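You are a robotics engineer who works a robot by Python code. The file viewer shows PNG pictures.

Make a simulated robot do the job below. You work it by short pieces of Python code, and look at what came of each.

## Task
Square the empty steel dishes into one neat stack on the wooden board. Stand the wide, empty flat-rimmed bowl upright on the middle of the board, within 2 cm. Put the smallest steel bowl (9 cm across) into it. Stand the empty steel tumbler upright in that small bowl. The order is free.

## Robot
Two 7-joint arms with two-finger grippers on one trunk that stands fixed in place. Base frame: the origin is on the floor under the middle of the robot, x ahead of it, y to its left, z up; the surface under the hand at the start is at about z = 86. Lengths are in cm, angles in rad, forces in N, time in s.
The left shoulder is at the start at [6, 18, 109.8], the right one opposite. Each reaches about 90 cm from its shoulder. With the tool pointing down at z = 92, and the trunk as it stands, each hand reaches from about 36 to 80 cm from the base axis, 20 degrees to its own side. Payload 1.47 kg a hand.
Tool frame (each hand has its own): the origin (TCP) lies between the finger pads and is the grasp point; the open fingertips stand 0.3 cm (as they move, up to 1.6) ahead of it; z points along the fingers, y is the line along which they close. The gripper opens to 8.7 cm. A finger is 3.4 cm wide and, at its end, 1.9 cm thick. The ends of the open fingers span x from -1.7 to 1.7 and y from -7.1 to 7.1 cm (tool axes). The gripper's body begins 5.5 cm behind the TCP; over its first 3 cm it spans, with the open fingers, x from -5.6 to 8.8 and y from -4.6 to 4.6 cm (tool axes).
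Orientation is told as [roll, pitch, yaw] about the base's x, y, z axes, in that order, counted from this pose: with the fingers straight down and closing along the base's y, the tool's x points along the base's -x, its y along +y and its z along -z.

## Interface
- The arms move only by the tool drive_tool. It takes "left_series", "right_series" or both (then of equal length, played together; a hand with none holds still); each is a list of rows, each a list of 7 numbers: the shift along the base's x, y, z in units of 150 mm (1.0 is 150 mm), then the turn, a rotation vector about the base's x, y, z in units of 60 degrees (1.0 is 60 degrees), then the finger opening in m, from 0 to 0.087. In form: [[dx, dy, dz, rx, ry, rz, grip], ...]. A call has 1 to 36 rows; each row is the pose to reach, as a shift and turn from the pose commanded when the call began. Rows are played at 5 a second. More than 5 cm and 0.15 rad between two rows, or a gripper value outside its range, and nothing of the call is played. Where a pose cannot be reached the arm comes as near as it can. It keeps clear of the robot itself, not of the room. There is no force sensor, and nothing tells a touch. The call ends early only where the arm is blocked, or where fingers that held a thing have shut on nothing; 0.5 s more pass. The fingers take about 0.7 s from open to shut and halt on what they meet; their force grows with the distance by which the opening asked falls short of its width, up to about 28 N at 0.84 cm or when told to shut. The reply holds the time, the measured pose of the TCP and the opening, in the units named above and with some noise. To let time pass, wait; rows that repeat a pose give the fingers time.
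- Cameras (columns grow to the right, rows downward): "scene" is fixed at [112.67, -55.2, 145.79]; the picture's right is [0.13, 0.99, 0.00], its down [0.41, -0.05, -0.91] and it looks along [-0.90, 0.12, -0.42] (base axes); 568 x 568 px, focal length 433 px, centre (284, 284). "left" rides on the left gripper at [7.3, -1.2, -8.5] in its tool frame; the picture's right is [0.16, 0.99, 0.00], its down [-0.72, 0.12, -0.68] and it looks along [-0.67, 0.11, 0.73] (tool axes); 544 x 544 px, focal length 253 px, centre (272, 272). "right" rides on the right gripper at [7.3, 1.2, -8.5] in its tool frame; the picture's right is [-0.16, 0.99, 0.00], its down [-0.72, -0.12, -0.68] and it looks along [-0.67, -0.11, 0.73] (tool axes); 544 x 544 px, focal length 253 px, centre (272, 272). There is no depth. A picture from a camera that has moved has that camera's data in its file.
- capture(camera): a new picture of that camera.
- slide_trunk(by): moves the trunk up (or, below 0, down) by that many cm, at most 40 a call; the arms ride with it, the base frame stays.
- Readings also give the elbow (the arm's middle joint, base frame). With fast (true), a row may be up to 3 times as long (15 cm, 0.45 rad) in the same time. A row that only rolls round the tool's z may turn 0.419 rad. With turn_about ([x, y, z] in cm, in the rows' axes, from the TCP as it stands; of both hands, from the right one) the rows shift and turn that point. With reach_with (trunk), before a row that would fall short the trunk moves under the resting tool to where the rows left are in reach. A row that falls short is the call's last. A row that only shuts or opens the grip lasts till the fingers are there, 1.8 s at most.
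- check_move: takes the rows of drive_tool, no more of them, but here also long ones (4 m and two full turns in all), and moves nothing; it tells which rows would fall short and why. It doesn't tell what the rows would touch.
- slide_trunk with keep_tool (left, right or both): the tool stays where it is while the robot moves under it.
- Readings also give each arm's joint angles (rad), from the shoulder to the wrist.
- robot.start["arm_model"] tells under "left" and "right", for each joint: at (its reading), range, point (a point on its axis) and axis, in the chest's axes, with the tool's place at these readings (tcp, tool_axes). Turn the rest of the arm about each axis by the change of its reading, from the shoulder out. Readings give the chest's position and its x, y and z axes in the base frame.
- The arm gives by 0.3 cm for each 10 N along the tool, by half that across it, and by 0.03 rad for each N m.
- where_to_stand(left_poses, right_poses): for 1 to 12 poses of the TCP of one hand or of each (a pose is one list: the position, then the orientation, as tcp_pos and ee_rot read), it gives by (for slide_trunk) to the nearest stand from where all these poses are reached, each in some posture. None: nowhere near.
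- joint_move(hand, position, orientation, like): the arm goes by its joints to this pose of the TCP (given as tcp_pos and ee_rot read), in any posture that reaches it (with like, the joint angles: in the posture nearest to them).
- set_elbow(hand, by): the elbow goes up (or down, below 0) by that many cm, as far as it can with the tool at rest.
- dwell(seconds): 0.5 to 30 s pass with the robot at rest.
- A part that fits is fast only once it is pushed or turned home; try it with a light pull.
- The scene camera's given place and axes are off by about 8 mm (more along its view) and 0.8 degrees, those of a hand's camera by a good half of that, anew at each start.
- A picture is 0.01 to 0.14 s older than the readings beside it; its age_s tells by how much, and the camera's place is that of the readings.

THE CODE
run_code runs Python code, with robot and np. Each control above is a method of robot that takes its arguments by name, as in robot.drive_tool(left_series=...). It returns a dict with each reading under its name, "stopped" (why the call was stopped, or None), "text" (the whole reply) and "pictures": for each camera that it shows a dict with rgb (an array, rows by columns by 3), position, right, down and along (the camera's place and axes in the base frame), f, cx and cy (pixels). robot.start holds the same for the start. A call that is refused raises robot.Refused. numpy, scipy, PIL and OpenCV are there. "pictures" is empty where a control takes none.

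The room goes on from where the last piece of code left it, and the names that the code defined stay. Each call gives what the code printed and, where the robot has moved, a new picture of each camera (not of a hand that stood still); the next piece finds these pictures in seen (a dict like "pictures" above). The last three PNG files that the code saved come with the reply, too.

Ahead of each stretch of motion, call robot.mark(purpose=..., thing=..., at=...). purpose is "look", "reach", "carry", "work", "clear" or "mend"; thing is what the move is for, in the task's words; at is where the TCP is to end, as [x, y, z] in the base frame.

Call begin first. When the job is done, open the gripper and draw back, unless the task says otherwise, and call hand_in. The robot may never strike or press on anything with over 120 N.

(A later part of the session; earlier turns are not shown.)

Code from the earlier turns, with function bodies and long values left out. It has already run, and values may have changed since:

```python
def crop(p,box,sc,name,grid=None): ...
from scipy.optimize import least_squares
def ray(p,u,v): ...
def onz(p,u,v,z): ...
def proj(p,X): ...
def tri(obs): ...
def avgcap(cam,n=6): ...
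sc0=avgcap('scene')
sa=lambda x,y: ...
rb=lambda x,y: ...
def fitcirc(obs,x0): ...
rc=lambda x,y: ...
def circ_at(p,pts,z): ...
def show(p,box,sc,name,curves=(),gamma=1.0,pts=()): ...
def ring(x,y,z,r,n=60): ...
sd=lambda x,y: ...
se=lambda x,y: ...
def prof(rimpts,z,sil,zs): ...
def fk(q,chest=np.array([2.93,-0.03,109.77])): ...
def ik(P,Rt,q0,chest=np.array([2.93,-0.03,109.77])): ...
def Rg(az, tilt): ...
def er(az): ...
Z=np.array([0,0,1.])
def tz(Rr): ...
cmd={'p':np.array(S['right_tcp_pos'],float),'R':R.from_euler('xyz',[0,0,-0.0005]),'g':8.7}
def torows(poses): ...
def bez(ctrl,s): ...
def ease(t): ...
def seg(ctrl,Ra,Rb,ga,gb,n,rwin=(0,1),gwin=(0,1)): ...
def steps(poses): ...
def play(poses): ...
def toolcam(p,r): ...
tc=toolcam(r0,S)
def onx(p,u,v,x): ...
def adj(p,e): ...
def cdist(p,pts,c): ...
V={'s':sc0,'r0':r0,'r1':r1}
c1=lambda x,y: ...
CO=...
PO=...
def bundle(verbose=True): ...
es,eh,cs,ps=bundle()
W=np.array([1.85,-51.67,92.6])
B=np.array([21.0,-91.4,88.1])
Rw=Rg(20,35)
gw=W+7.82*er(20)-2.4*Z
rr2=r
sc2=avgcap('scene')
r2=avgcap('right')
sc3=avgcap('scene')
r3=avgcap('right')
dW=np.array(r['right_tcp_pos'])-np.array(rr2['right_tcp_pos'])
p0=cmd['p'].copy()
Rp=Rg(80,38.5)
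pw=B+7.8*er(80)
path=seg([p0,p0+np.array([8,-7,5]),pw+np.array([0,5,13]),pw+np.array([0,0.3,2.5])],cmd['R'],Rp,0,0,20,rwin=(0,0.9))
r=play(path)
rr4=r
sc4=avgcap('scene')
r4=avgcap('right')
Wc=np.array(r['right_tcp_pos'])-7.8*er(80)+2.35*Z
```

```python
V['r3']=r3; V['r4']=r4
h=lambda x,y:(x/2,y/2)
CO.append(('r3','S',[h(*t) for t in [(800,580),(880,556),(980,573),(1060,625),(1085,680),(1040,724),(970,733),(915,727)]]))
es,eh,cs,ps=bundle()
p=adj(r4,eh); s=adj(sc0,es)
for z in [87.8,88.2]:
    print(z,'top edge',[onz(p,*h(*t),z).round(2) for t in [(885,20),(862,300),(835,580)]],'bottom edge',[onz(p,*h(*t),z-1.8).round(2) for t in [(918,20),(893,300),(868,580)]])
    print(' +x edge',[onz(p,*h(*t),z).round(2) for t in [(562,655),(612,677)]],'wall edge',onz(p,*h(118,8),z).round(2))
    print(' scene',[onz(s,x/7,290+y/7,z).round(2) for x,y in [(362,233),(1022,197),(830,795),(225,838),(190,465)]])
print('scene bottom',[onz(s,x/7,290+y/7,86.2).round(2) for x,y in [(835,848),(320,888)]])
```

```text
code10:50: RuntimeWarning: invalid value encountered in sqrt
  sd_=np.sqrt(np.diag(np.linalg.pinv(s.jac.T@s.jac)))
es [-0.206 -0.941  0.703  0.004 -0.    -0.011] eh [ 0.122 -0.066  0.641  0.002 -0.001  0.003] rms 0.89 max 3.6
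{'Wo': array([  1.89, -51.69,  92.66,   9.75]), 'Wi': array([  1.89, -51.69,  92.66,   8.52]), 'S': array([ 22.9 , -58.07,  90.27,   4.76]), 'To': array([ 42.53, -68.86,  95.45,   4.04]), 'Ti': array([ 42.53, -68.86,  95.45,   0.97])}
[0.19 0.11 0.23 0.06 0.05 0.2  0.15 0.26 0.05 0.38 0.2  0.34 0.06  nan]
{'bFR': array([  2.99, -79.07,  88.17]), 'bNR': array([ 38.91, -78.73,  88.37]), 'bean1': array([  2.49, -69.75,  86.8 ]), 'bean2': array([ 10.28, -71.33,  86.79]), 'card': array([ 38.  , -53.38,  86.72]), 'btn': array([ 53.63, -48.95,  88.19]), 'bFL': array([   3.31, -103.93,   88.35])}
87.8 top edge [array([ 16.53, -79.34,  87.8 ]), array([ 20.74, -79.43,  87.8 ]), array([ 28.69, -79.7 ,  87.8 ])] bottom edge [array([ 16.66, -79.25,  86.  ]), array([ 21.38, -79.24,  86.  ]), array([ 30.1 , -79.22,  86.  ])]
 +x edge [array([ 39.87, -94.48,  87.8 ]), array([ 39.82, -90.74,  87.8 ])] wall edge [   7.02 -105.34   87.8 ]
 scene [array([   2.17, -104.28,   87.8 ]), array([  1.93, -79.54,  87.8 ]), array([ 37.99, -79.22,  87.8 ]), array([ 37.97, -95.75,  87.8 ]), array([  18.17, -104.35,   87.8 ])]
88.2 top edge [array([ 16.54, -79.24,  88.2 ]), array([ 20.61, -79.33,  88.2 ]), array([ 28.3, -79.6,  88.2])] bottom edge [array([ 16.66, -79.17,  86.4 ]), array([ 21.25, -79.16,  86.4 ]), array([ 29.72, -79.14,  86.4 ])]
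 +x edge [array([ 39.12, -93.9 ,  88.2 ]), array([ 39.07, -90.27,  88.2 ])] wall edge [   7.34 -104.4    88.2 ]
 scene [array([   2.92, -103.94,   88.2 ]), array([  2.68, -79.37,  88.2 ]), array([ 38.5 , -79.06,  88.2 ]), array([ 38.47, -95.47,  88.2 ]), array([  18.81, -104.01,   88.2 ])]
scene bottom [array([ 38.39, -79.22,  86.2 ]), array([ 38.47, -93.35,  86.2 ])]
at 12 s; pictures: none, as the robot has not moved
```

```python
t=adj(tc,eh); t0=tc
for a in [(535,455),(548,436),(600,427),(648,421),(661,438),(683,447),(712,460),(735,490),(757,503),(793,540),(850,597),(875,660),(893,697),(635,607),(632,722)]:
    print(a,onx(t,*h(*a),1.7).round(2),onx(t,*h(*a),1.3).round(2),onx(t0,*h(*a),1.7).round(2))
for a in [(374,495),(322,540),(272,603),(203,715),(408,640)]:
    print(a,onx(t,*h(*a),1.7).round(2),onx(t0,*h(*a),1.7).round(2))
Bc=np.array([20.9,-91.3,88.2])
for tilt in [0,3,5,8]:
    print(tilt,robot.check_move(right_series=torows([(Bc+4.5*er(101)+12*Z,Rg(101,tilt),0),(Bc+4.5*er(101)+3.5*Z,Rg(101,tilt),0)]))['text'])
show(adj(sc4,es),(80,290,150,360),14,'b.png',gamma=0.6,pts=[np.array(rr4['right_tcp_pos'])])
```

```text
(535, 455) [1.7  0.15 0.31] [1.3  0.07 0.94] [1.7  0.01 0.39]
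(548, 436) [1.7  0.41 0.94] [1.3  0.35 1.62] [1.7  0.29 1.06]
(600, 427) [1.7  1.46 1.  ] [1.3  1.48 1.68] [1.7  1.41 1.13]
(648, 421) [1.7  2.4  0.97] [1.3  2.49 1.65] [1.7  2.42 1.1 ]
(661, 438) [1.7  2.53 0.29] [1.3  2.64 0.92] [1.7  2.57 0.38]
(683, 447) [ 1.7   2.86 -0.1 ] [1.3  2.99 0.5 ] [ 1.7   2.92 -0.04]
(712, 460) [ 1.7   3.25 -0.62] [ 1.3   3.4  -0.05] [ 1.7   3.34 -0.59]
(735, 490) [ 1.7   3.39 -1.5 ] [ 1.3   3.56 -1.01] [ 1.7   3.5  -1.54]
(757, 503) [ 1.7   3.61 -1.88] [ 1.3   3.8  -1.42] [ 1.7   3.74 -1.94]
(793, 540) [ 1.7   3.84 -2.76] [ 1.3   4.04 -2.36] [ 1.7   3.98 -2.88]
(850, 597) [ 1.7   4.13 -3.85] [ 1.3   4.35 -3.54] [ 1.7   4.3  -4.05]
(875, 660) [ 1.7   4.01 -4.75] [ 1.3   4.23 -4.5 ] [ 1.7   4.18 -5.02]
(893, 697) [ 1.7   3.98 -5.2 ] [ 1.3   4.2  -4.99] [ 1.7   4.15 -5.5 ]
(635, 607) [ 1.7   1.53 -3.66] [ 1.3   1.56 -3.33] [ 1.7   1.51 -3.86]
(632, 722) [ 1.7   1.29 -5.24] [ 1.3   1.3  -5.04] [ 1.7   1.25 -5.56]
(374, 495) [ 1.7  -2.94 -0.3 ] [ 1.7  -3.29 -0.29]
(322, 540) [ 1.7  -3.59 -1.45] [ 1.7  -3.99 -1.52]
(272, 603) [ 1.7  -3.94 -2.84] [ 1.7  -4.36 -3.  ]
(203, 715) [ 1.7  -4.1  -4.69] [ 1.7  -4.54 -4.99]
(408, 640) [ 1.7  -1.54 -3.82] [ 1.7  -1.79 -4.05]
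0 right hand would fall short: row 1 (row 1: the arm is stretched; short by 0.3 cm and 0.035 rad; another posture of the arm reaches the last pose; with reach_with the robot looks for a place from which the rows are in reach)
3 every row is in reach
5 every row is in reach
8 every row is in reach
at 12 s; pictures: scene, b.png
```

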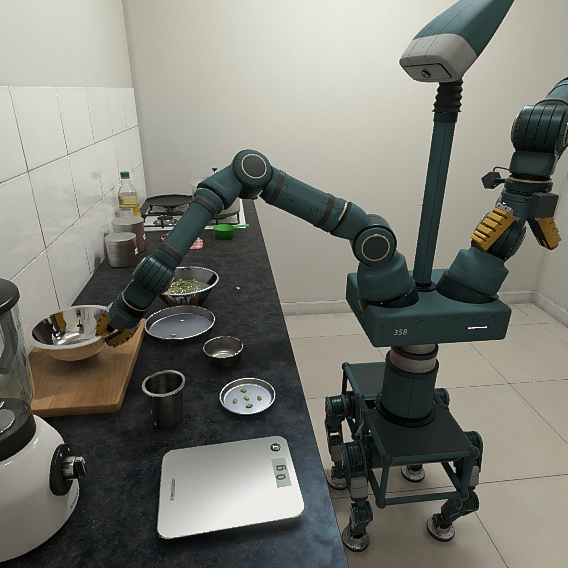

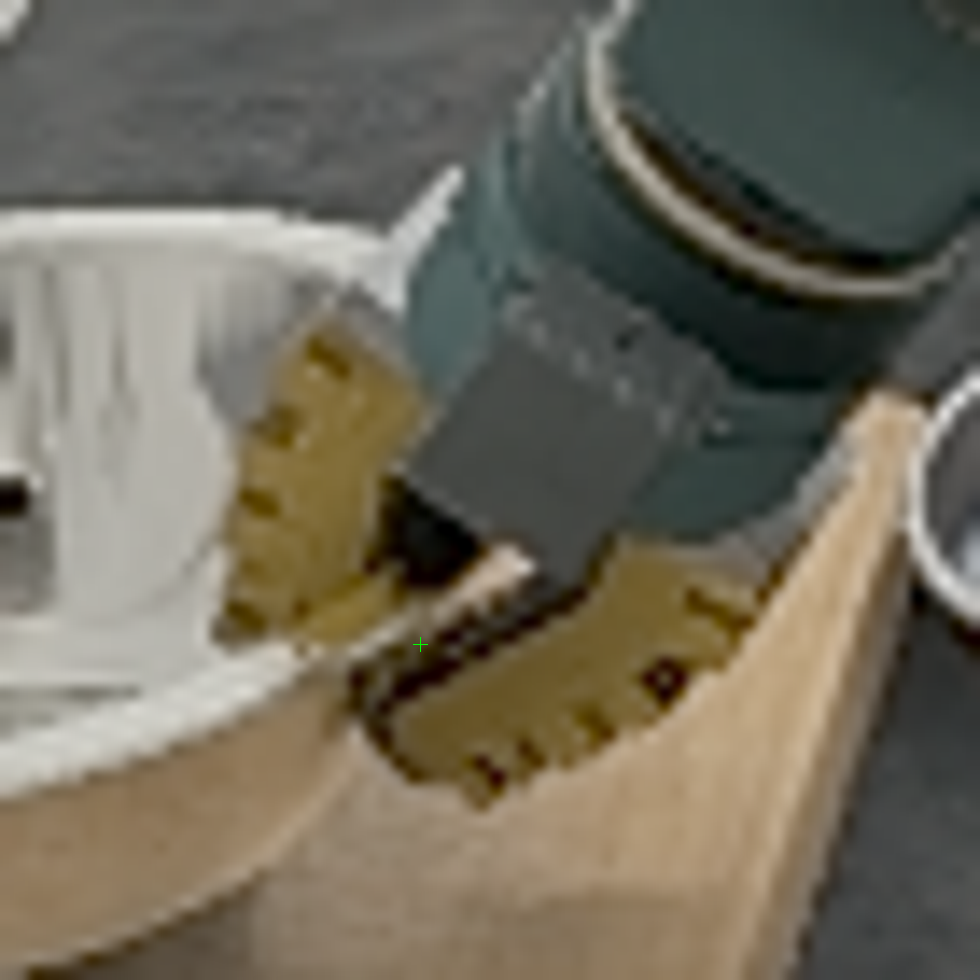

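```python
pw=np.array([22.05,-83.5,92.05])
robot.mark(purpose='carry',thing='wide flat-rimmed bowl',at=[float(x) for x in pw])
path=seg([cmd['p'],pw],Rp,Rp,0,0,5)
r=play(path); rr5=r
sc5=avgcap('scene',3); r5=avgcap('right',3)
if r['stopped'] is None:
    out=pw+3.6*er(80)+7*Z
    robot.mark(purpose='clear',thing='wide flat-rimmed bowl',at=[float(x) for x in out])
    path=[(pw,Rp,3.4)]+seg([pw,out],Rp,Rp,3.4,3.4,5)
    r=play(path); rr6=r
    sc6=avgcap('scene'); r6=avgcap('right')
    SB=np.array([22.9,-58.07,90.27])
    gs=SB+4.45*er(95)-0.7*Z; Rs=Rg(95,6)
    if r['stopped'] is None:
        robot.mark(purpose='reach',thing='smallest steel bowl',at=[float(x) for x in gs])
        path=seg([out,out+np.array([0,8,3]),gs+np.array([0,-2,12]),gs+5*Z],Rp,Rs,3.4,3.0,11)
        print(steps(path))
        r=play(path); rr7=r
        sc7=avgcap('scene'); r7=avgcap('right')
        Wc=np.array([20.8,-91.05,94.5])
        show(adj(r7,eh),(0,0,544,544),2,'a.png',gamma=0.7,curves=[ring(*cs['S']),ring(*cs['To'])])
        show(adj(sc7,es),(0,260,200,430),6,'b.png',gamma=0.7,curves=[ring(*Wc,9.8)])
        show(adj(r6,eh),(0,0,544,544),2,'c.png',gamma=0.7,curves=[ring(*Wc,9.8),ring(*Wc,8.55)])
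```

```text
stopped None
time: 13.7
left_tcp_pos: [46.08, -6.39, 121.26]
left_ee_rot: [-0.001, 0.0, -0.001]
left_width: 8.71
left_joint angles: [-0.66, 0.473, 0.051, 1.515, -0.291, 1.395, 0.792]
left_elbow: [21.39, 16.74, 142.88]
right_tcp_pos: [22.02, -83.54, 92.04]
right_ee_rot: [-0.674, 0.003, -0.178]
right_width: 0.0
right_joint angles: [1.717, 0.703, 0.77, 1.477, -1.693, 0.754, 0.082]
right_elbow: [4.9, -50.97, 125.56]
right joints allow a turn about the tool's z of: [2.967, -2.967]
trunk travel left (down, up): [-9.7, 13.3]
chest position: [2.94, -0.01, 109.79]
chest axes: [[1.0, 0.0, -0.0001], [0.0, 1.0, -0.0002], [0.0001, 0.0002, 1.0]]
cmd [ 22.05 -83.5   92.05] [-0.672  0.    -0.175]
stopped None
time: 15.7
left_tcp_pos: [46.05, -6.41, 121.27]
left_ee_rot: [-0.001, 0.0, -0.001]
left_width: 8.71
left_joint angles: [-0.66, 0.473, 0.049, 1.517, -0.291, 1.393, 0.792]
left_elbow: [21.39, 16.74, 142.88]
right_tcp_pos: [22.71, -80.05, 99.11]
right_ee_rot: [-0.674, 0.003, -0.177]
right_width: 3.55
right_joint angles: [1.78, 0.52, 0.845, 1.613, -1.569, 0.778, 0.056]
right_elbow: [4.58, -47.68, 131.48]
right joints allow a turn about the tool's z of: [2.967, -2.967]
trunk travel left (down, up): [-9.7, 13.3]
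chest position: [3.02, 0.09, 109.79]
chest axes: [[1.0, 0.0, 0.0002], [0.0, 1.0, 0.0], [-0.0002, 0.0, 1.0]]
cmd [ 22.68 -79.95  99.05] [-0.672  0.    -0.175]
(np.float64(4.36), np.float64(0.085))
stopped None
time: 18.3
left_tcp_pos: [46.07, -6.41, 121.27]
left_ee_rot: [-0.001, 0.0, -0.001]
left_width: 8.71
left_joint angles: [-0.66, 0.471, 0.051, 1.515, -0.291, 1.395, 0.792]
left_elbow: [21.39, 16.74, 142.88]
right_tcp_pos: [22.52, -53.57, 94.57]
right_ee_rot: [-0.109, 0.001, 0.087]
right_width: 3.29
right_joint angles: [1.894, 0.159, 0.88, 2.232, -0.742, 0.511, -0.531]
right_elbow: [6.14, -38.19, 140.12]
right joints allow a turn about the tool's z of: [3.665, -2.618]
trunk travel left (down, up): [-9.7, 13.3]
chest position: [2.94, 0.04, 109.77]
chest axes: [[1.0, 0.0, 0.0], [0.0, 1.0, 0.0], [0.0, 0.0, 1.0]]
cmd [ 22.51 -53.64  94.57] [-0.105 -0.     0.087]
at 18 s; pictures: scene, right, a.png, b.png, c.png
```

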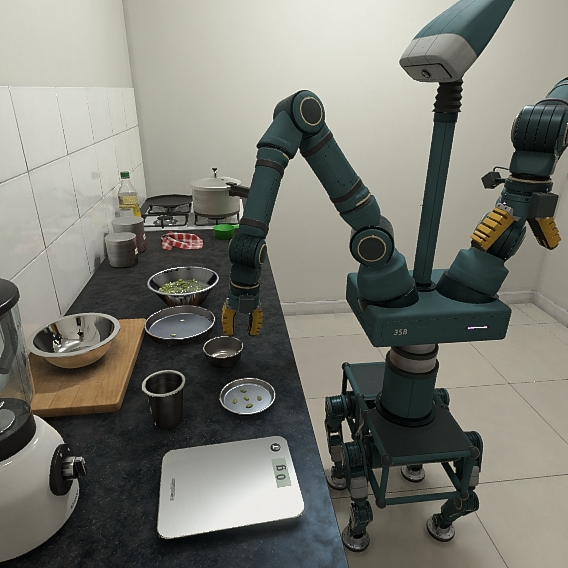

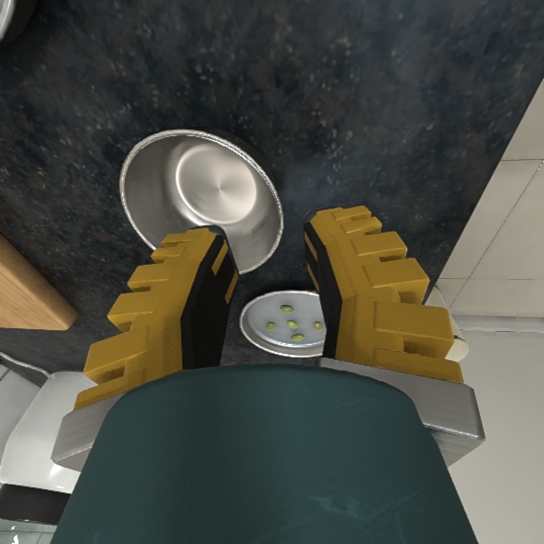

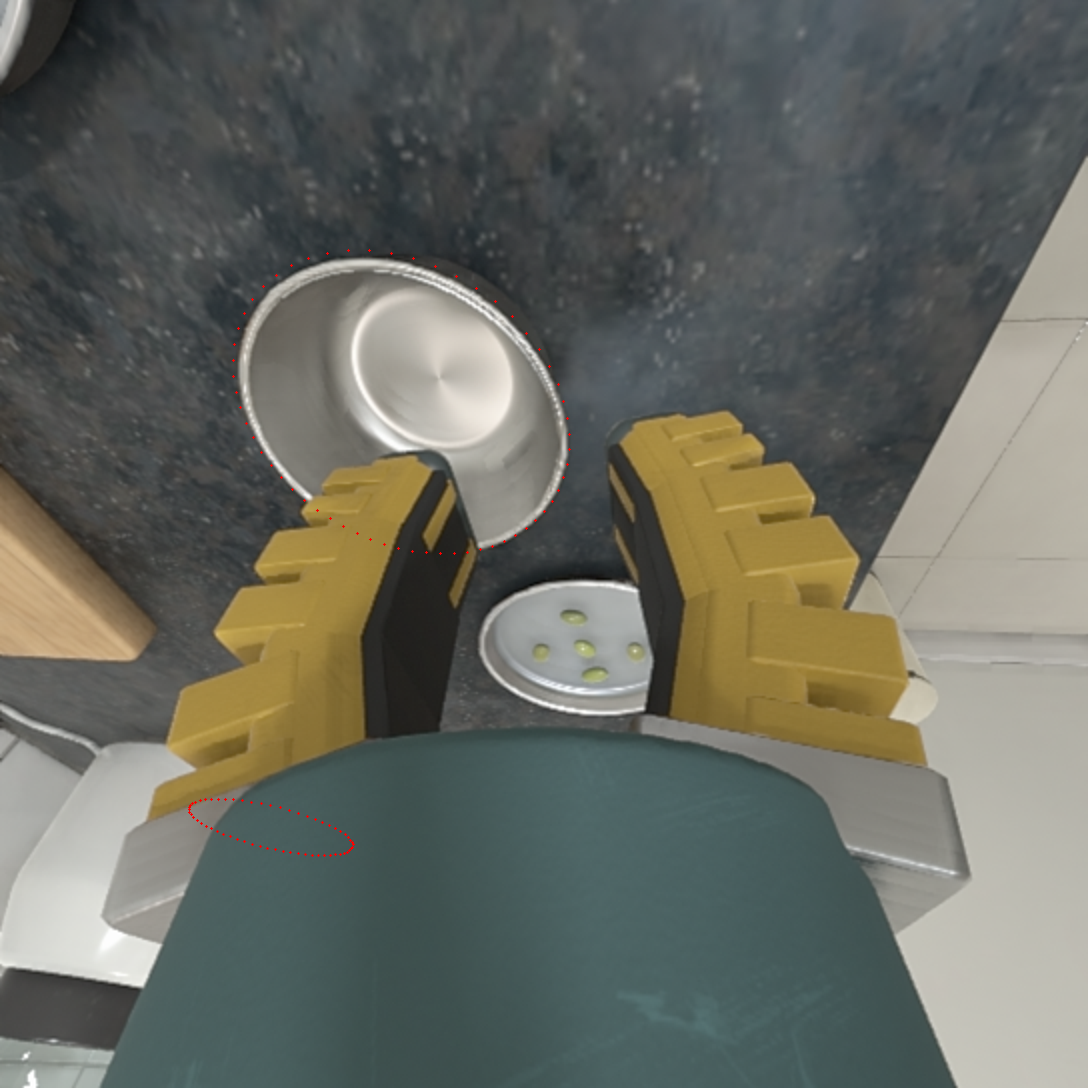

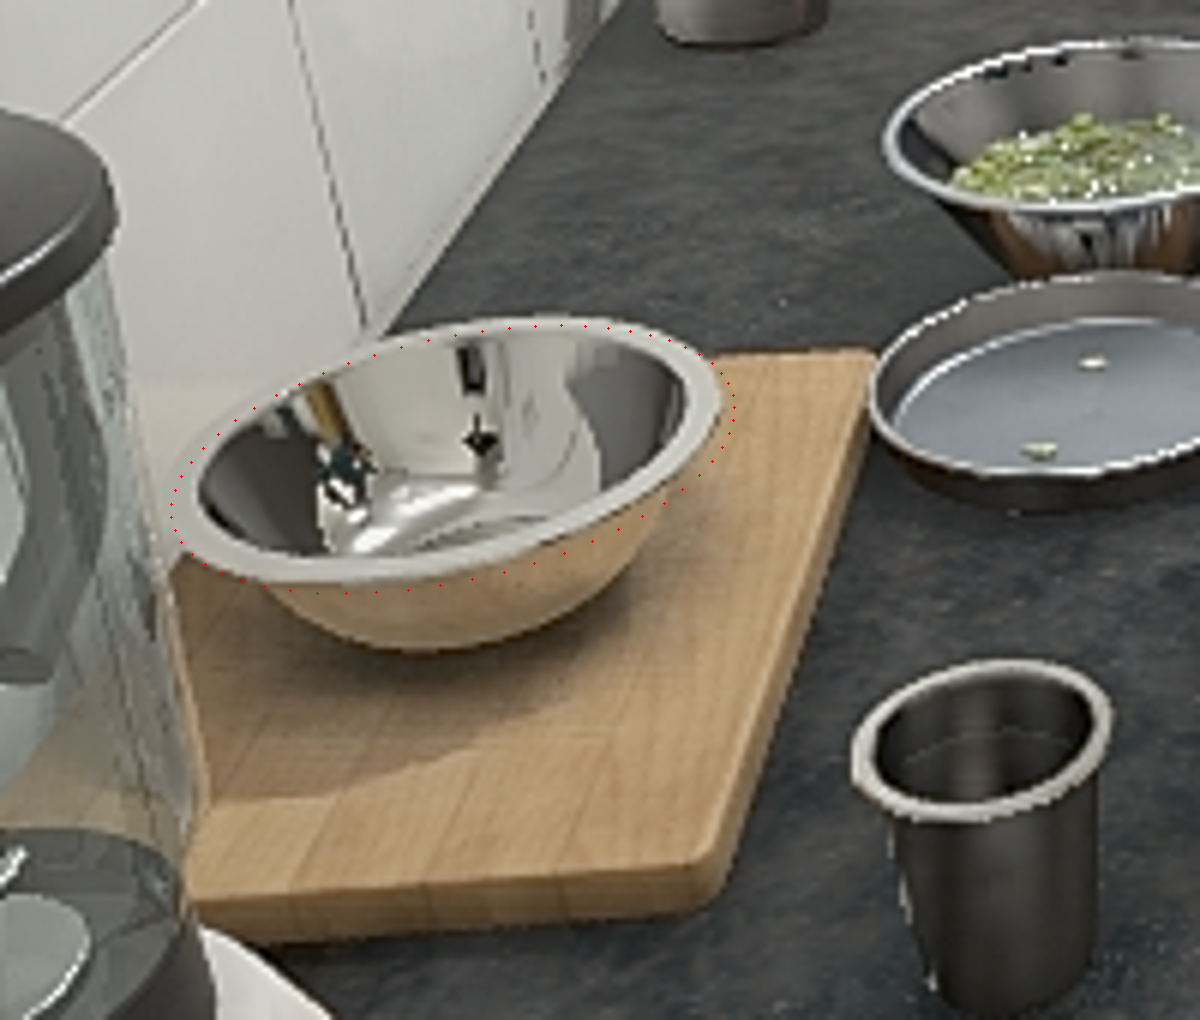

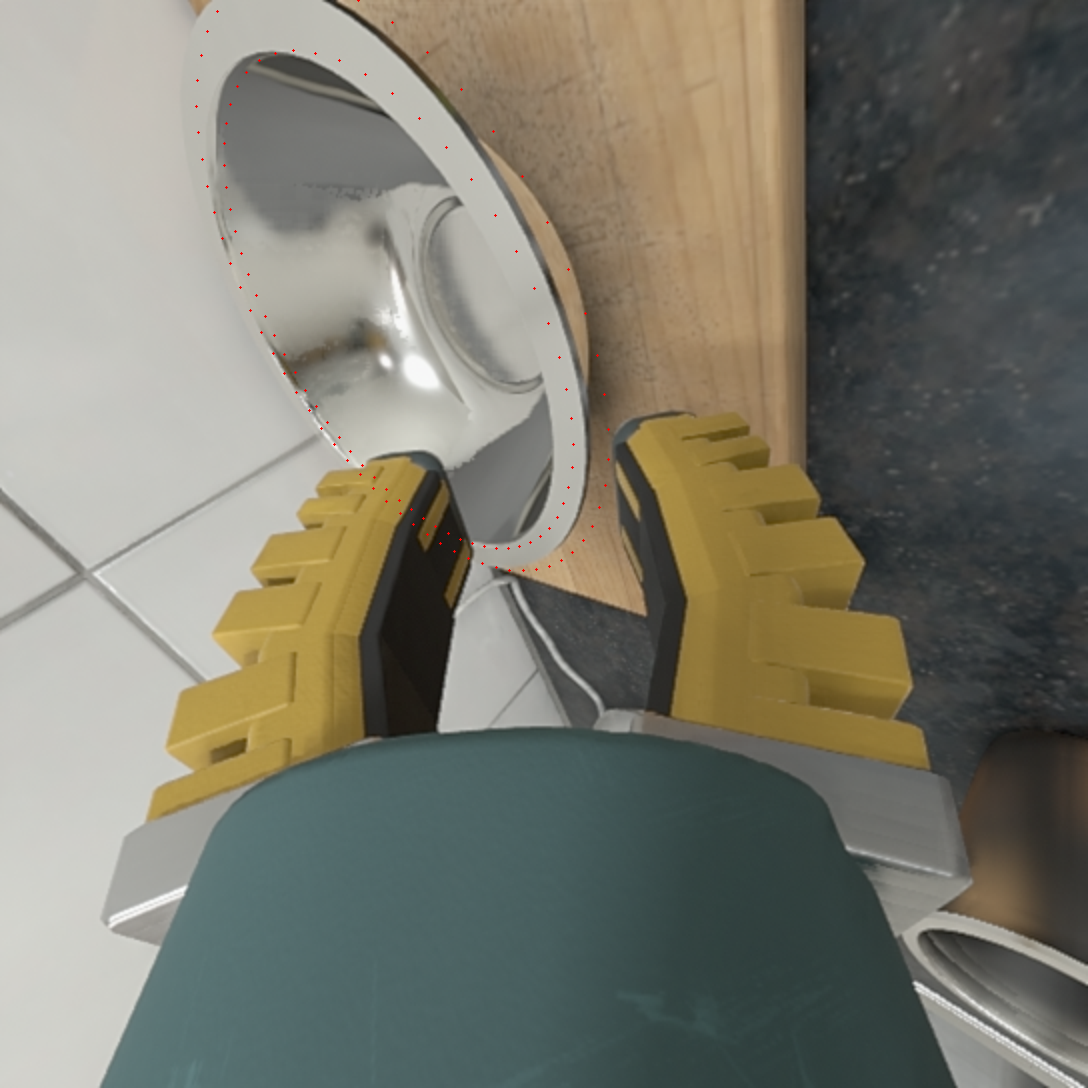

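```python
V['r6']=r6; V['r7']=r7
s6=lambda x,y:(x/6,260+y/6)
CO+= [('r7','S',[h(*t) for t in [(239,365),(270,290),(360,258),(460,284),(535,350),(569,440),(545,510),(490,546),(270,462)]]),
 ('r6','W2o',[h(*t) for t in [(181,80),(200,10),(193,170),(260,345),(380,42),(480,150),(550,290),(586,440),(570,530),(510,567)]]),
 ('r6','W2i',[h(*t) for t in [(217,120),(275,52),(380,108),(460,200),(525,320),(553,440),(540,515),(495,544)]]),
 ('s','W2o',[s6(*t) for t in [(560,316),(680,338),(724,390),(660,485),(520,553),(340,584),(220,567),(400,340)]]),
 ('r6','To',[h(*t) for t in [(902,940),(935,912),(1010,925),(1080,955),(950,996),(1040,1047)]]),
 ('r6','Ti',[h(*t) for t in [(918,942),(945,927),(1010,942),(1075,972)]]),
 ('s','Ti',[se(*t) for t in [(190,305),(626,240),(360,407),(540,362)]])]
PO['card'].append(('r7',h(585,648)))
PO['sbot']=[('r7',h(441,375)),('r0',rc(342,833))]
def bundle(verbose=True):
    names=list(PO)
    x0=np.r_[np.zeros(12),1.7,-51.6,92.3,10,8.75, 23.1,-58.2,90,4.85, 42.7,-69,95.4,4.1,3.3, 20.8,-91.5,94.5]
    n0=len(x0)
    x0=np.r_[x0,np.concatenate([tri([(V[v],*uv) for v,uv in PO[n]])[0] for n in names])]
    def unpack(x):
        C={k:adj(p,x[:6] if k.startswith('s') else x[6:12]) for k,p in V.items()}
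        cs={'Wo':x[12:16],'Wi':np.r_[x[12:15],x[16]],'S':x[17:21],'To':x[21:25],'Ti':np.r_[x[21:24],x[25]],'W2o':np.r_[x[26:29],x[15]],'W2i':np.r_[x[26:29],x[16]]}
        return C,cs,{n:x[n0+3*i:n0+3*i+3] for i,n in enumerate(names)}
    def f(x):
        C,cs,ps=unpack(x)
        r=[x[:3]/[.6,.6,1.0],x[3:6]/0.01,x[6:9]/[.3,.3,.5],x[9:12]/0.006]
        for v,c,pts in CO: r.append(cdist(C[v],pts,cs[c])/(0.6 if v=='s' else 1.5))
        for n in names:
            for v,uv in PO[n]: r.append((proj(C[v],ps[n])[0]-uv)/(0.6 if v=='s' else 1.0))
        t=adj(tc,x[6:12])
        for a,b in [((375,635),(668,600)),((380,735),(650,710))]:
            r.append([(onx(t,a[0]/2,a[1]/2,1.6)[1]+onx(t,b[0]/2,b[1]/2,1.6)[1])/0.25])
        return np.concatenate(r)
    s=least_squares(f,x0,loss='soft_l1',x_scale=np.r_[[1,1,1,.02,.02,.02]*2,np.ones(len(x0)-12)])
    C,cs,ps=unpack(s.x)
    print('es',s.x[:6].round(3),'eh',s.x[6:12].round(3),'rms',np.sqrt(np.mean(s.fun**2)).round(2),'max',np.abs(s.fun).max().round(1))
    print({k:v.round(2) for k,v in cs.items()}); print({k:v.round(2) for k,v in ps.items()})
    return s.x[:6],s.x[6:12],cs,ps
es,eh,cs,ps=bundle()
p=adj(r7,eh)
for z in [86,86.3,86.6]: print(z,onz(p,*h(441,375),z).round(2),circ_at(p,[h(*t) for t in [(352,350),(400,288),(514,385),(460,447),(385,420)]],z))
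t=adj(tc,eh)
for a in [(535,455),(548,436),(600,427),(648,421),(712,460),(793,540),(850,597)]:
    print(a,onx(t,*h(*a),1.7).round(2),onx(t,*h(*a),1.3).round(2))
show(adj(r7,eh),(100,110,340,300),5,'a.png',gamma=0.7,curves=[ring(*cs['S'])])
show(adj(sc7,es),(190,270,280,380),10,'b.png',gamma=0.6,pts=[np.array(rr7['right_tcp_pos'])])
```

```text
es [-0.052 -0.732  0.456  0.006 -0.001 -0.01 ] eh [ 0.157 -0.024  0.534  0.002 -0.002  0.003] rms 0.71 max 2.6
{'Wo': array([  1.89, -51.67,  92.67,   9.8 ]), 'Wi': array([  1.89, -51.67,  92.67,   8.54]), 'S': array([ 23.02, -58.08,  90.26,   4.75]), 'To': array([ 42.42, -68.91,  95.25,   4.08]), 'Ti': array([ 42.42, -68.91,  95.25,   3.33]), 'W2o': array([ 20.6 , -91.55,  94.78,   9.8 ]), 'W2i': array([ 20.6 , -91.55,  94.78,   8.54])}
{'bFR': array([  2.95, -79.15,  88.14]), 'bNR': array([ 39.02, -78.77,  88.33]), 'bean1': array([  2.45, -69.79,  86.76]), 'bean2': array([ 10.29, -71.39,  86.78]), 'card': array([ 38.16, -53.37,  86.72]), 'btn': array([ 53.79, -48.93,  88.14]), 'bFL': array([   3.32, -104.05,   88.38]), 'sbot': array([ 23.08, -58.16,  85.94])}
86 [ 23.07 -58.14  86.  ] (array([ 23.09, -58.42,   2.92]), np.float64(0.05))
86.3 [ 22.93 -58.03  86.3 ] (array([ 22.95, -58.3 ,   2.87]), np.float64(0.05))
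86.6 [ 22.79 -57.92  86.6 ] (array([ 22.82, -58.19,   2.81]), np.float64(0.05))
(535, 455) [1.7  0.18 0.26] [1.3 0.1 0.9]
(548, 436) [1.7  0.43 0.9 ] [1.3  0.37 1.58]
(600, 427) [1.7  1.49 0.96] [1.3  1.51 1.64]
(648, 421) [1.7  2.43 0.92] [1.3  2.53 1.61]
(712, 460) [ 1.7   3.29 -0.67] [ 1.3   3.45 -0.11]
(793, 540) [ 1.7   3.89 -2.83] [ 1.3   4.09 -2.43]
(850, 597) [ 1.7   4.18 -3.93] [ 1.3   4.41 -3.61]
at 18 s; pictures: a.png, b.png
```

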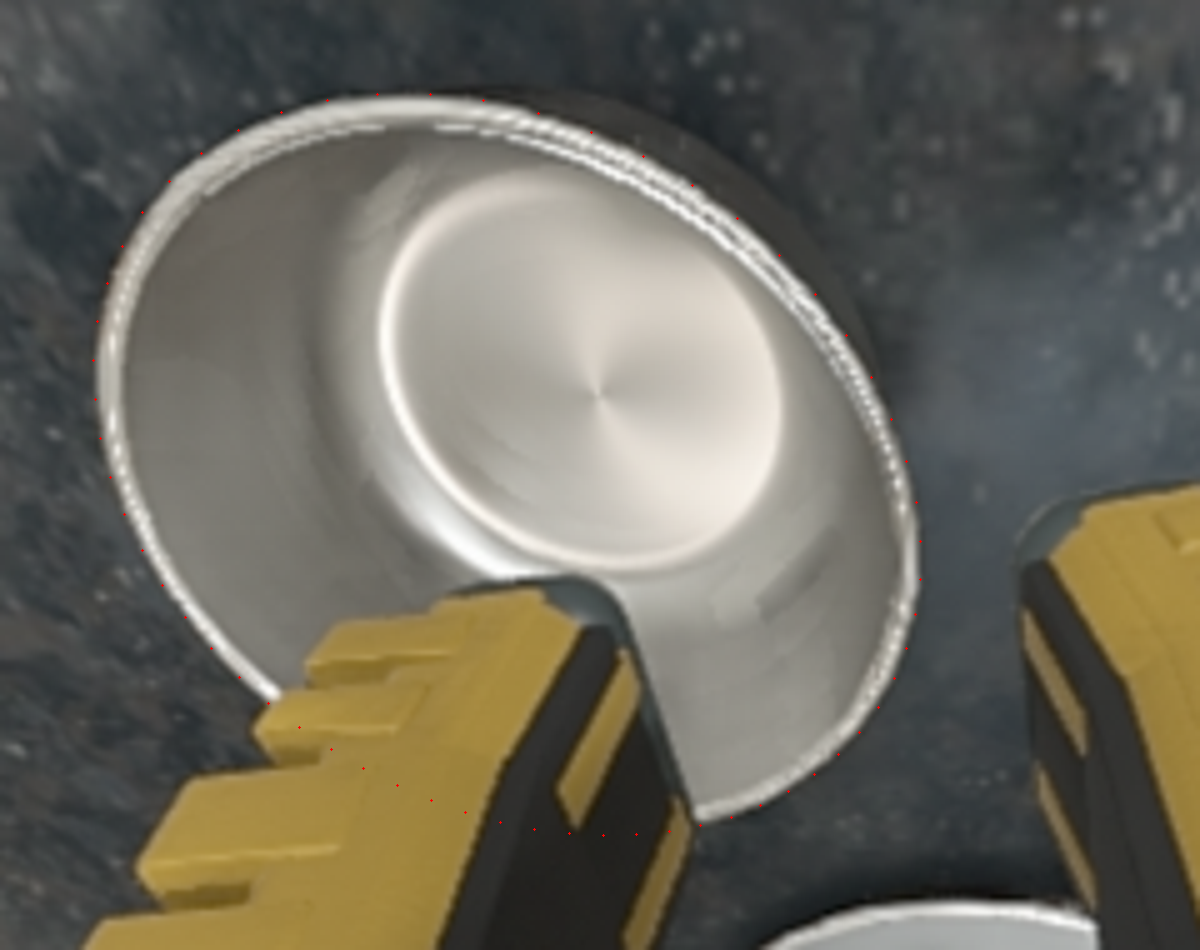

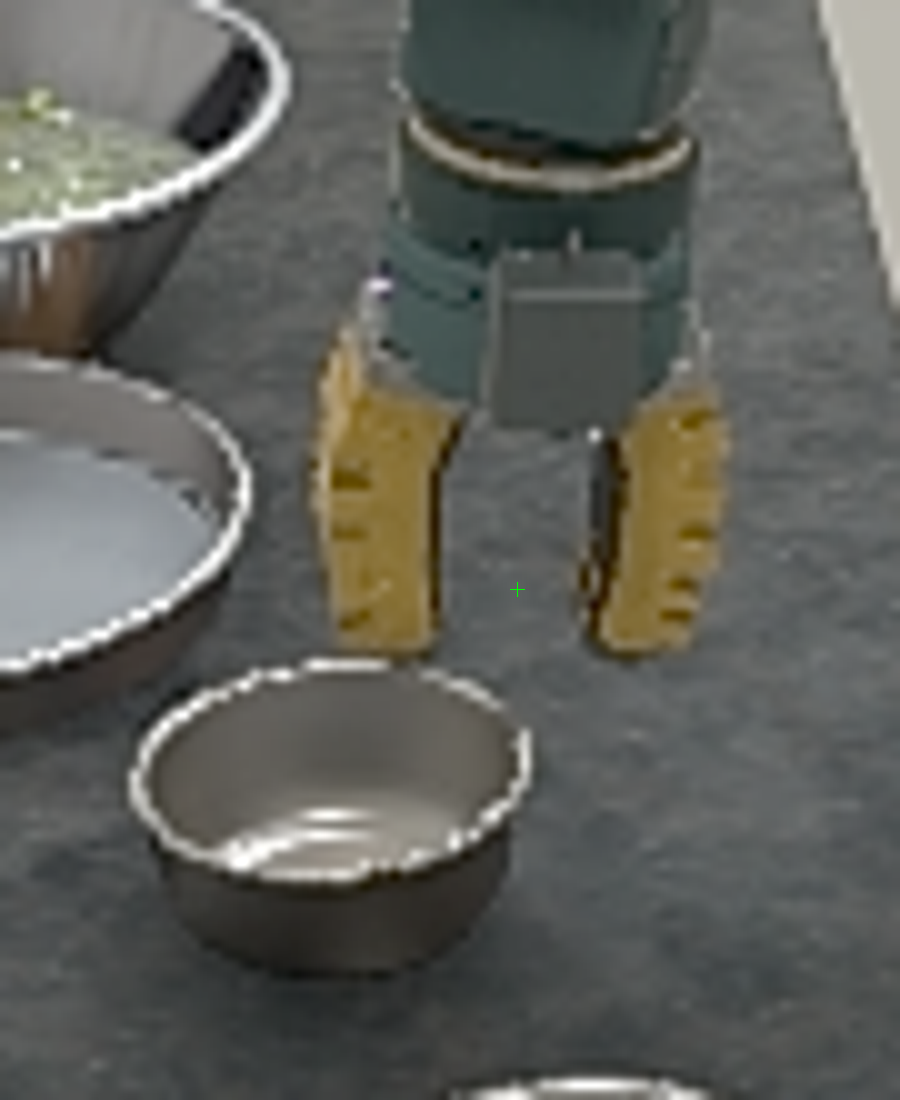

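```python
SB=np.array([23.03,-58.1,90.26]); W2=np.array([20.6,-91.55,94.75])
gs=SB+4.3*er(95)-0.45*Z; Rs=Rg(95,7)
robot.mark(purpose='reach',thing='smallest steel bowl',at=[float(x) for x in gs])
path=seg([cmd['p'],gs],cmd['R'],Rs,3.0,2.4,6)+[(gs,Rs,0)]
r=play(path); rr8=r
sc8=avgcap('scene'); r8=avgcap('right')
show(adj(r8,eh),(0,80,480,400),2.5,'a.png',gamma=0.7,curves=[ring(*cs['S'])])
show(adj(sc8,es),(190,290,280,380),10,'b.png',gamma=0.6,curves=[ring(*cs['S'])])
```

```text
stopped None
time: 20.6
left_tcp_pos: [46.07, -6.4, 121.27]
left_ee_rot: [-0.001, 0.0, -0.001]
left_width: 8.71
left_joint angles: [-0.66, 0.473, 0.051, 1.515, -0.291, 1.395, 0.792]
left_elbow: [21.39, 16.74, 142.88]
right_tcp_pos: [22.81, -53.86, 89.78]
right_ee_rot: [-0.118, 0.001, 0.087]
right_width: 0.01
right_joint angles: [1.726, 0.297, 0.717, 2.234, -1.056, 0.468, -0.246]
right_elbow: [6.37, -42.52, 137.25]
right joints allow a turn about the tool's z of: [5.236, -2.967]
trunk travel left (down, up): [-9.7, 13.3]
chest position: [2.94, 0.05, 109.77]
chest axes: [[1.0, 0.0, 0.0], [0.0, 1.0, -0.0001], [0.0, 0.0001, 1.0]]
cmd [ 22.66 -53.82  89.81] [-0.122  0.     0.087]
at 21 s; pictures: scene, right, a.png, b.png
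```

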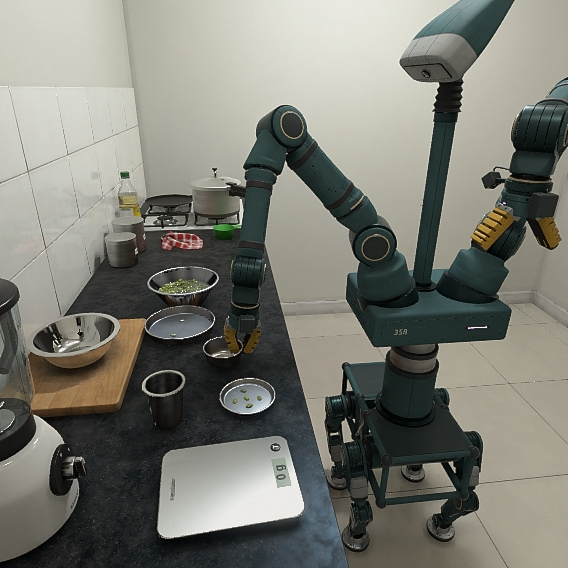

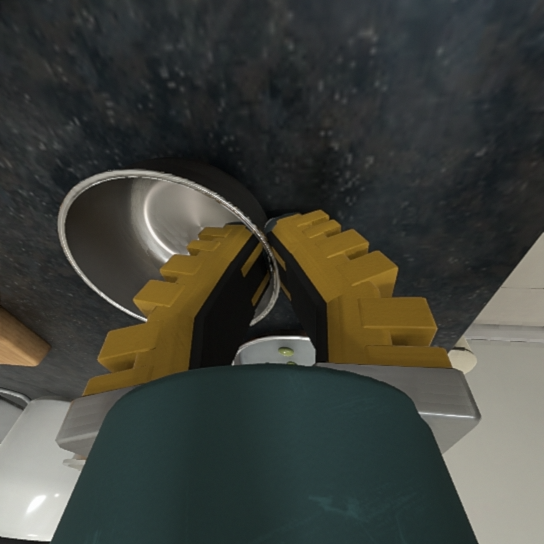

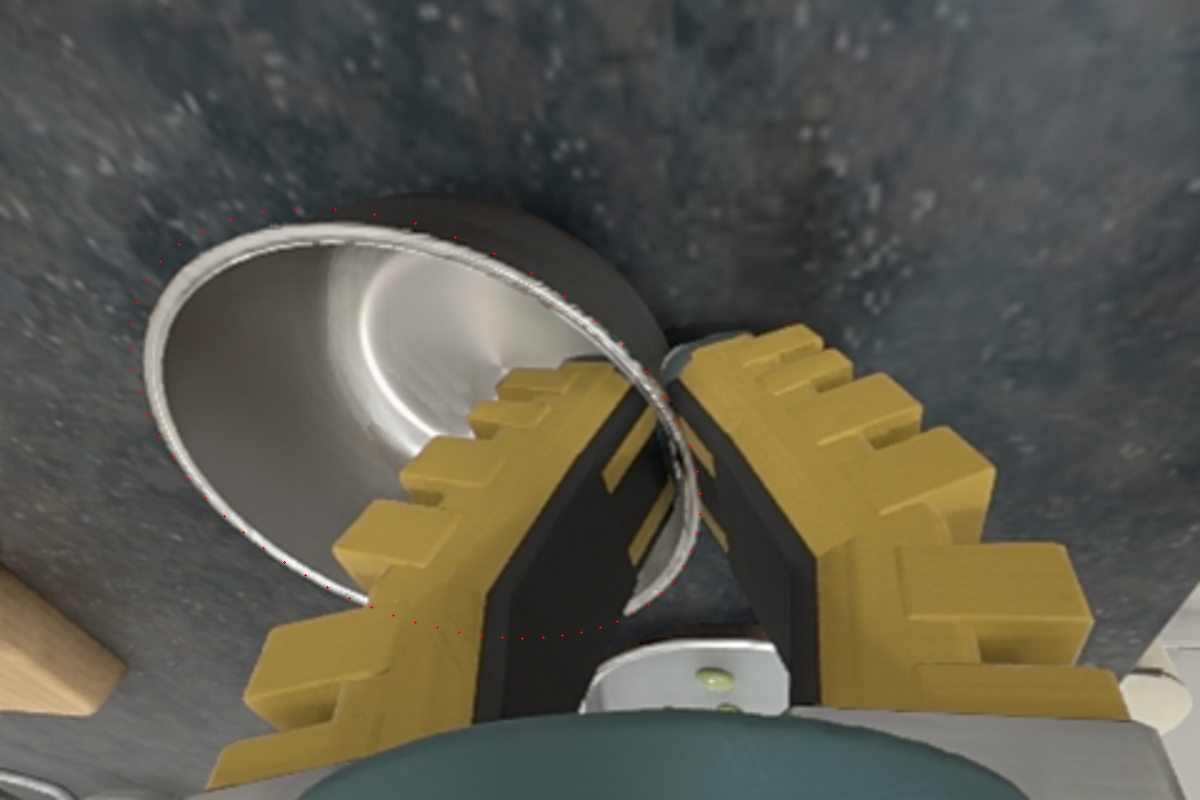

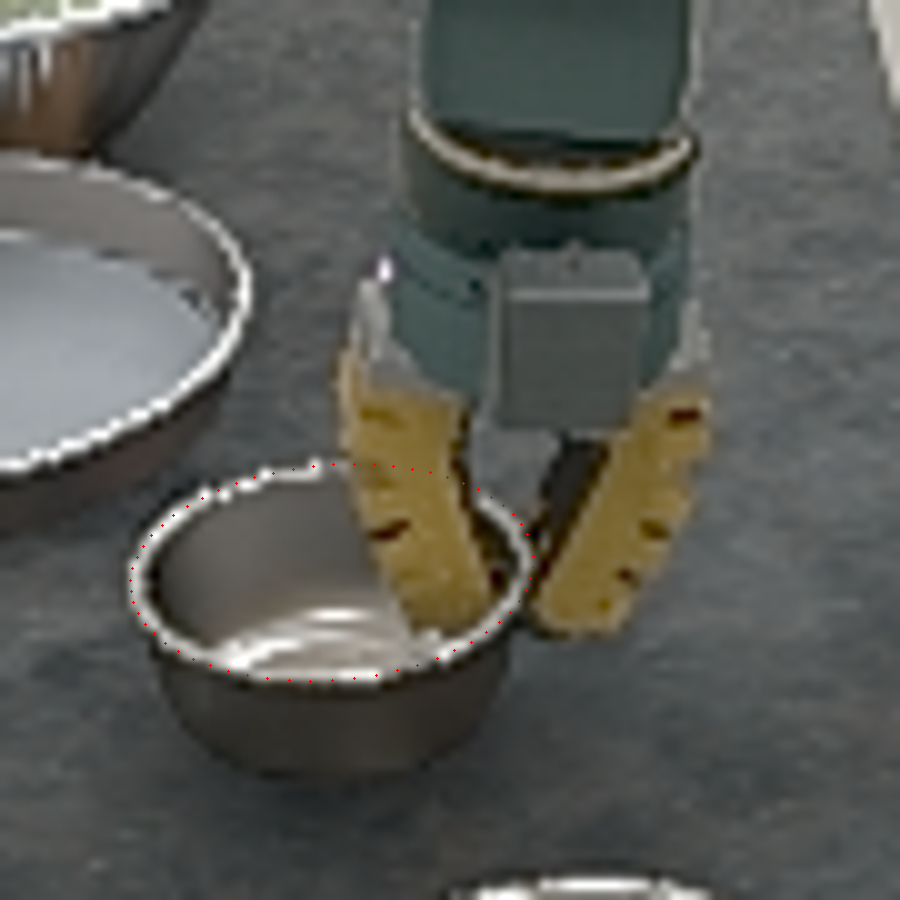

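```python
p0=cmd['p'].copy()
Rs2=Rg(101,7); psm=W2+3.6*er(101); psm[2]=92.0
end=psm+np.array([0,0,4.5])
path=seg([p0,p0+np.array([0,0,12]),psm+np.array([0,16,12]),psm+np.array([0,0.5,11]),end],Rs,Rs2,0,0,20)
print(steps(path)); print(np.array([a[0] for a in path]).round(1))
ck=robot.check_move(right_series=torows(path+[(psm,Rs2,0),(psm-0.3*er(101),Rs2,1.3),(psm+6*Z,Rs2,1.3)]))['text']; print(ck)
if 'every row' in ck:
    robot.mark(purpose='carry',thing='smallest steel bowl',at=[float(x) for x in psm])
    r=play(path); rr9=r
    sc9=avgcap('scene'); r9=avgcap('right')
    Sc=np.array(r['right_tcp_pos'])-4.25*er(101)+0.45*Z
    show(adj(r9,eh),(0,0,544,544),2,'a.png',gamma=0.7,curves=[ring(*Sc,4.72),ring(*cs['W2o']),ring(*cs['W2i'])])
    show(adj(sc9,es),(10,270,160,390),8,'b.png',gamma=0.7,curves=[ring(*Sc,4.72),ring(*cs['W2o'])])
```

```text
(np.float64(3.84), np.float64(0.008))
[[ 22.7 -53.8  90.2]
 [ 22.6 -53.9  91.1]
 [ 22.6 -54.2  92.5]
 [ 22.5 -54.9  94.2]
 [ 22.3 -56.2  96. ]
 [ 22.1 -58.1  97.7]
 [ 21.8 -60.7  99.2]
 [ 21.4 -63.8 100.4]
 [ 21.1 -67.4 101.3]
 [ 20.8 -71.2 101.8]
 [ 20.5 -75.  102. ]
 [ 20.3 -78.4 101.8]
 [ 20.1 -81.5 101.4]
 [ 20.  -83.9 100.7]
 [ 20.  -85.7  99.8]
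 [ 19.9 -86.9  98.9]
 [ 19.9 -87.6  98. ]
 [ 19.9 -87.9  97.2]
 [ 19.9 -88.   96.7]
 [ 19.9 -88.   96.5]]
every row is in reach
stopped None
time: 24.9
left_tcp_pos: [46.06, -6.41, 121.27]
left_ee_rot: [-0.001, 0.0, -0.001]
left_width: 8.71
left_joint angles: [-0.66, 0.473, 0.051, 1.515, -0.291, 1.395, 0.792]
left_elbow: [21.39, 16.74, 142.88]
right_tcp_pos: [20.0, -88.14, 96.42]
right_ee_rot: [-0.123, 0.001, 0.196]
right_width: 0.01
right_joint angles: [1.534, 0.935, 0.689, 0.539, -0.7, 1.316, -1.389]
right_elbow: [9.29, -53.58, 117.44]
right joints allow a turn about the tool's z of: [4.538, -1.571]
trunk travel left (down, up): [-9.7, 13.3]
chest position: [2.93, 0.04, 109.77]
chest axes: [[1.0, 0.0, 0.0001], [0.0, 1.0, 0.0], [-0.0001, 0.0, 1.0]]
cmd [ 19.91 -88.02  96.5 ] [-0.122  0.     0.192]
at 25 s; pictures: scene, right, a.png, b.png
```

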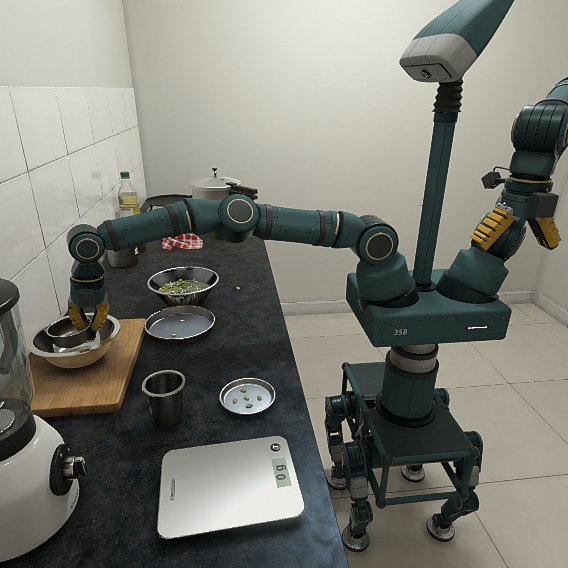

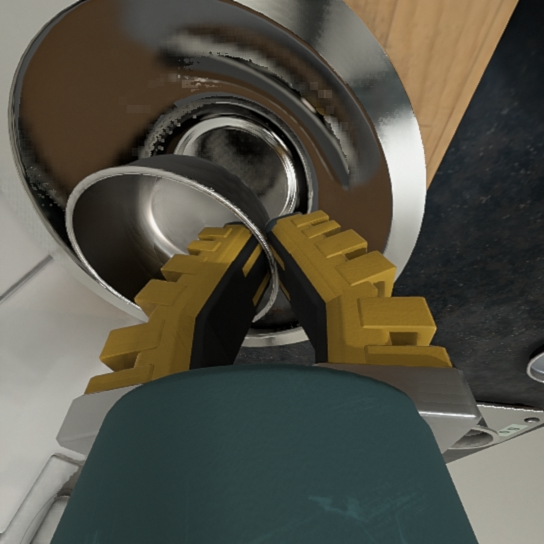

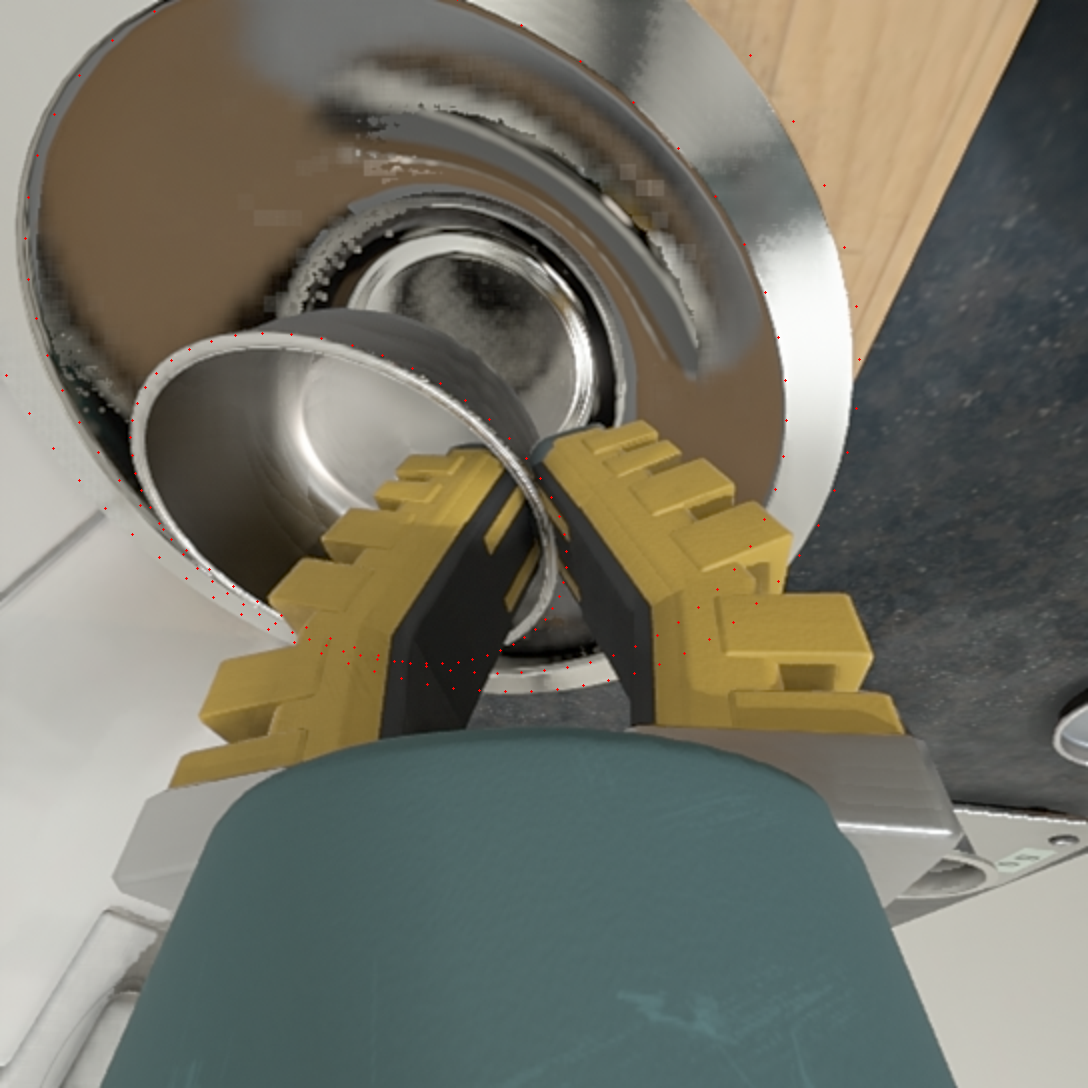

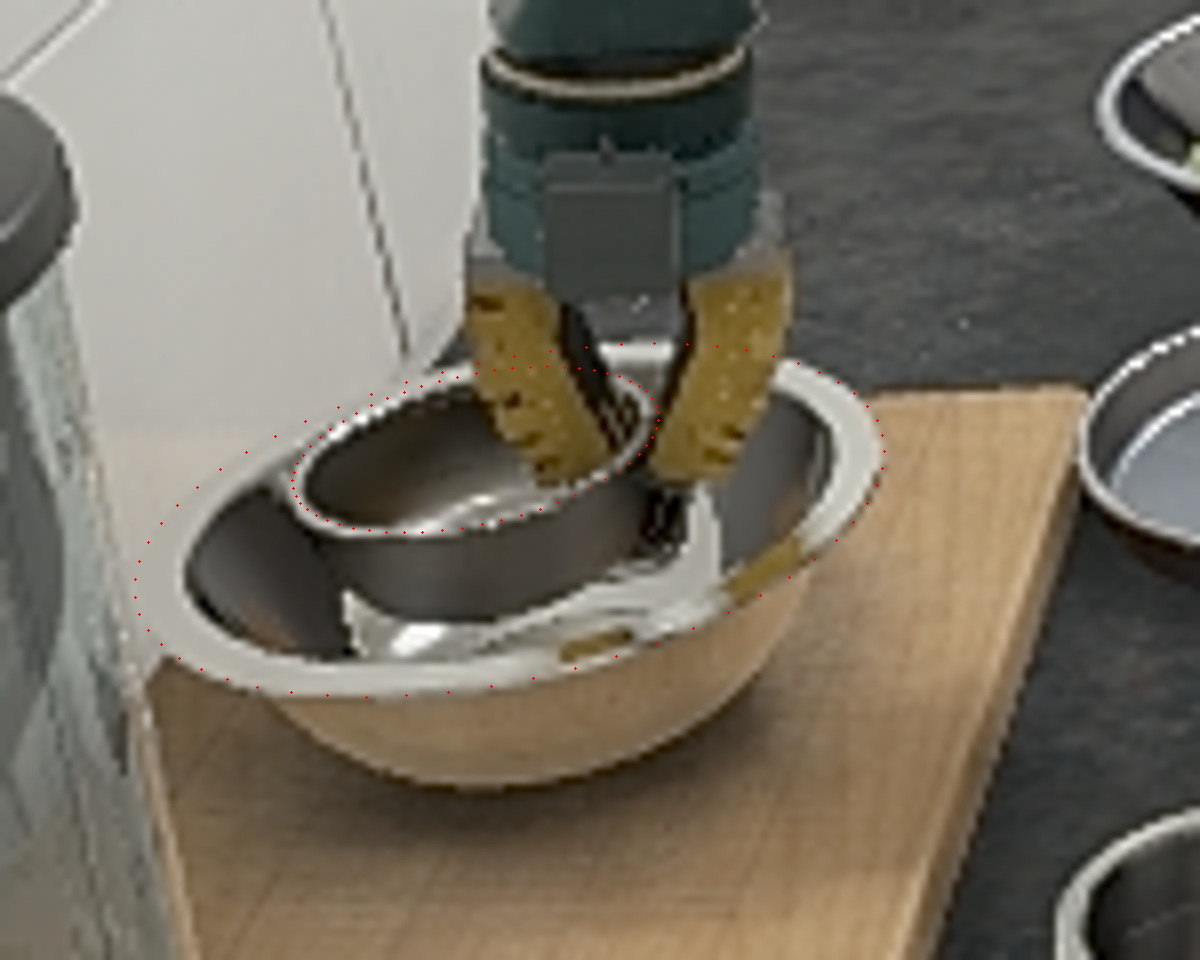

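```python
psm=np.array([19.85,-87.95,92.1])
robot.mark(purpose='carry',thing='smallest steel bowl',at=[float(x) for x in psm])
r=play(seg([cmd['p'],psm],Rs2,Rs2,0,0,7)); rr10=r
sc10=avgcap('scene'); r10=avgcap('right')
Sc=np.array(r['right_tcp_pos'])-4.25*er(101)+0.45*Z
show(adj(r10,eh),(0,0,544,544),2,'a.png',gamma=0.7,curves=[ring(*Sc,4.72),ring(*cs['W2o']),ring(*cs['W2i'])])
show(adj(sc10,es),(10,270,160,390),8,'b.png',gamma=0.7,curves=[ring(*Sc,4.72),ring(*cs['W2o'])])
```

```text
stopped None
time: 26.6
left_tcp_pos: [46.06, -6.37, 121.27]
left_ee_rot: [-0.001, 0.0, -0.001]
left_width: 8.71
left_joint angles: [-0.66, 0.473, 0.051, 1.515, -0.291, 1.395, 0.792]
left_elbow: [21.39, 16.74, 142.88]
right_tcp_pos: [20.03, -88.12, 92.07]
right_ee_rot: [-0.124, 0.0, 0.196]
right_width: 0.01
right_joint angles: [1.55, 0.974, 0.672, 0.597, -0.7, 1.227, -1.37]
right_elbow: [8.95, -53.92, 115.76]
right joints allow a turn about the tool's z of: [4.538, -1.571]
trunk travel left (down, up): [-9.7, 13.3]
chest position: [2.93, 0.08, 109.78]
chest axes: [[1.0, 0.0, 0.0001], [0.0, 1.0, -0.0004], [-0.0001, 0.0004, 1.0]]
cmd [ 19.85 -87.95  92.1 ] [-0.122  0.     0.192]
at 27 s; pictures: scene, right, a.png, b.png
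```

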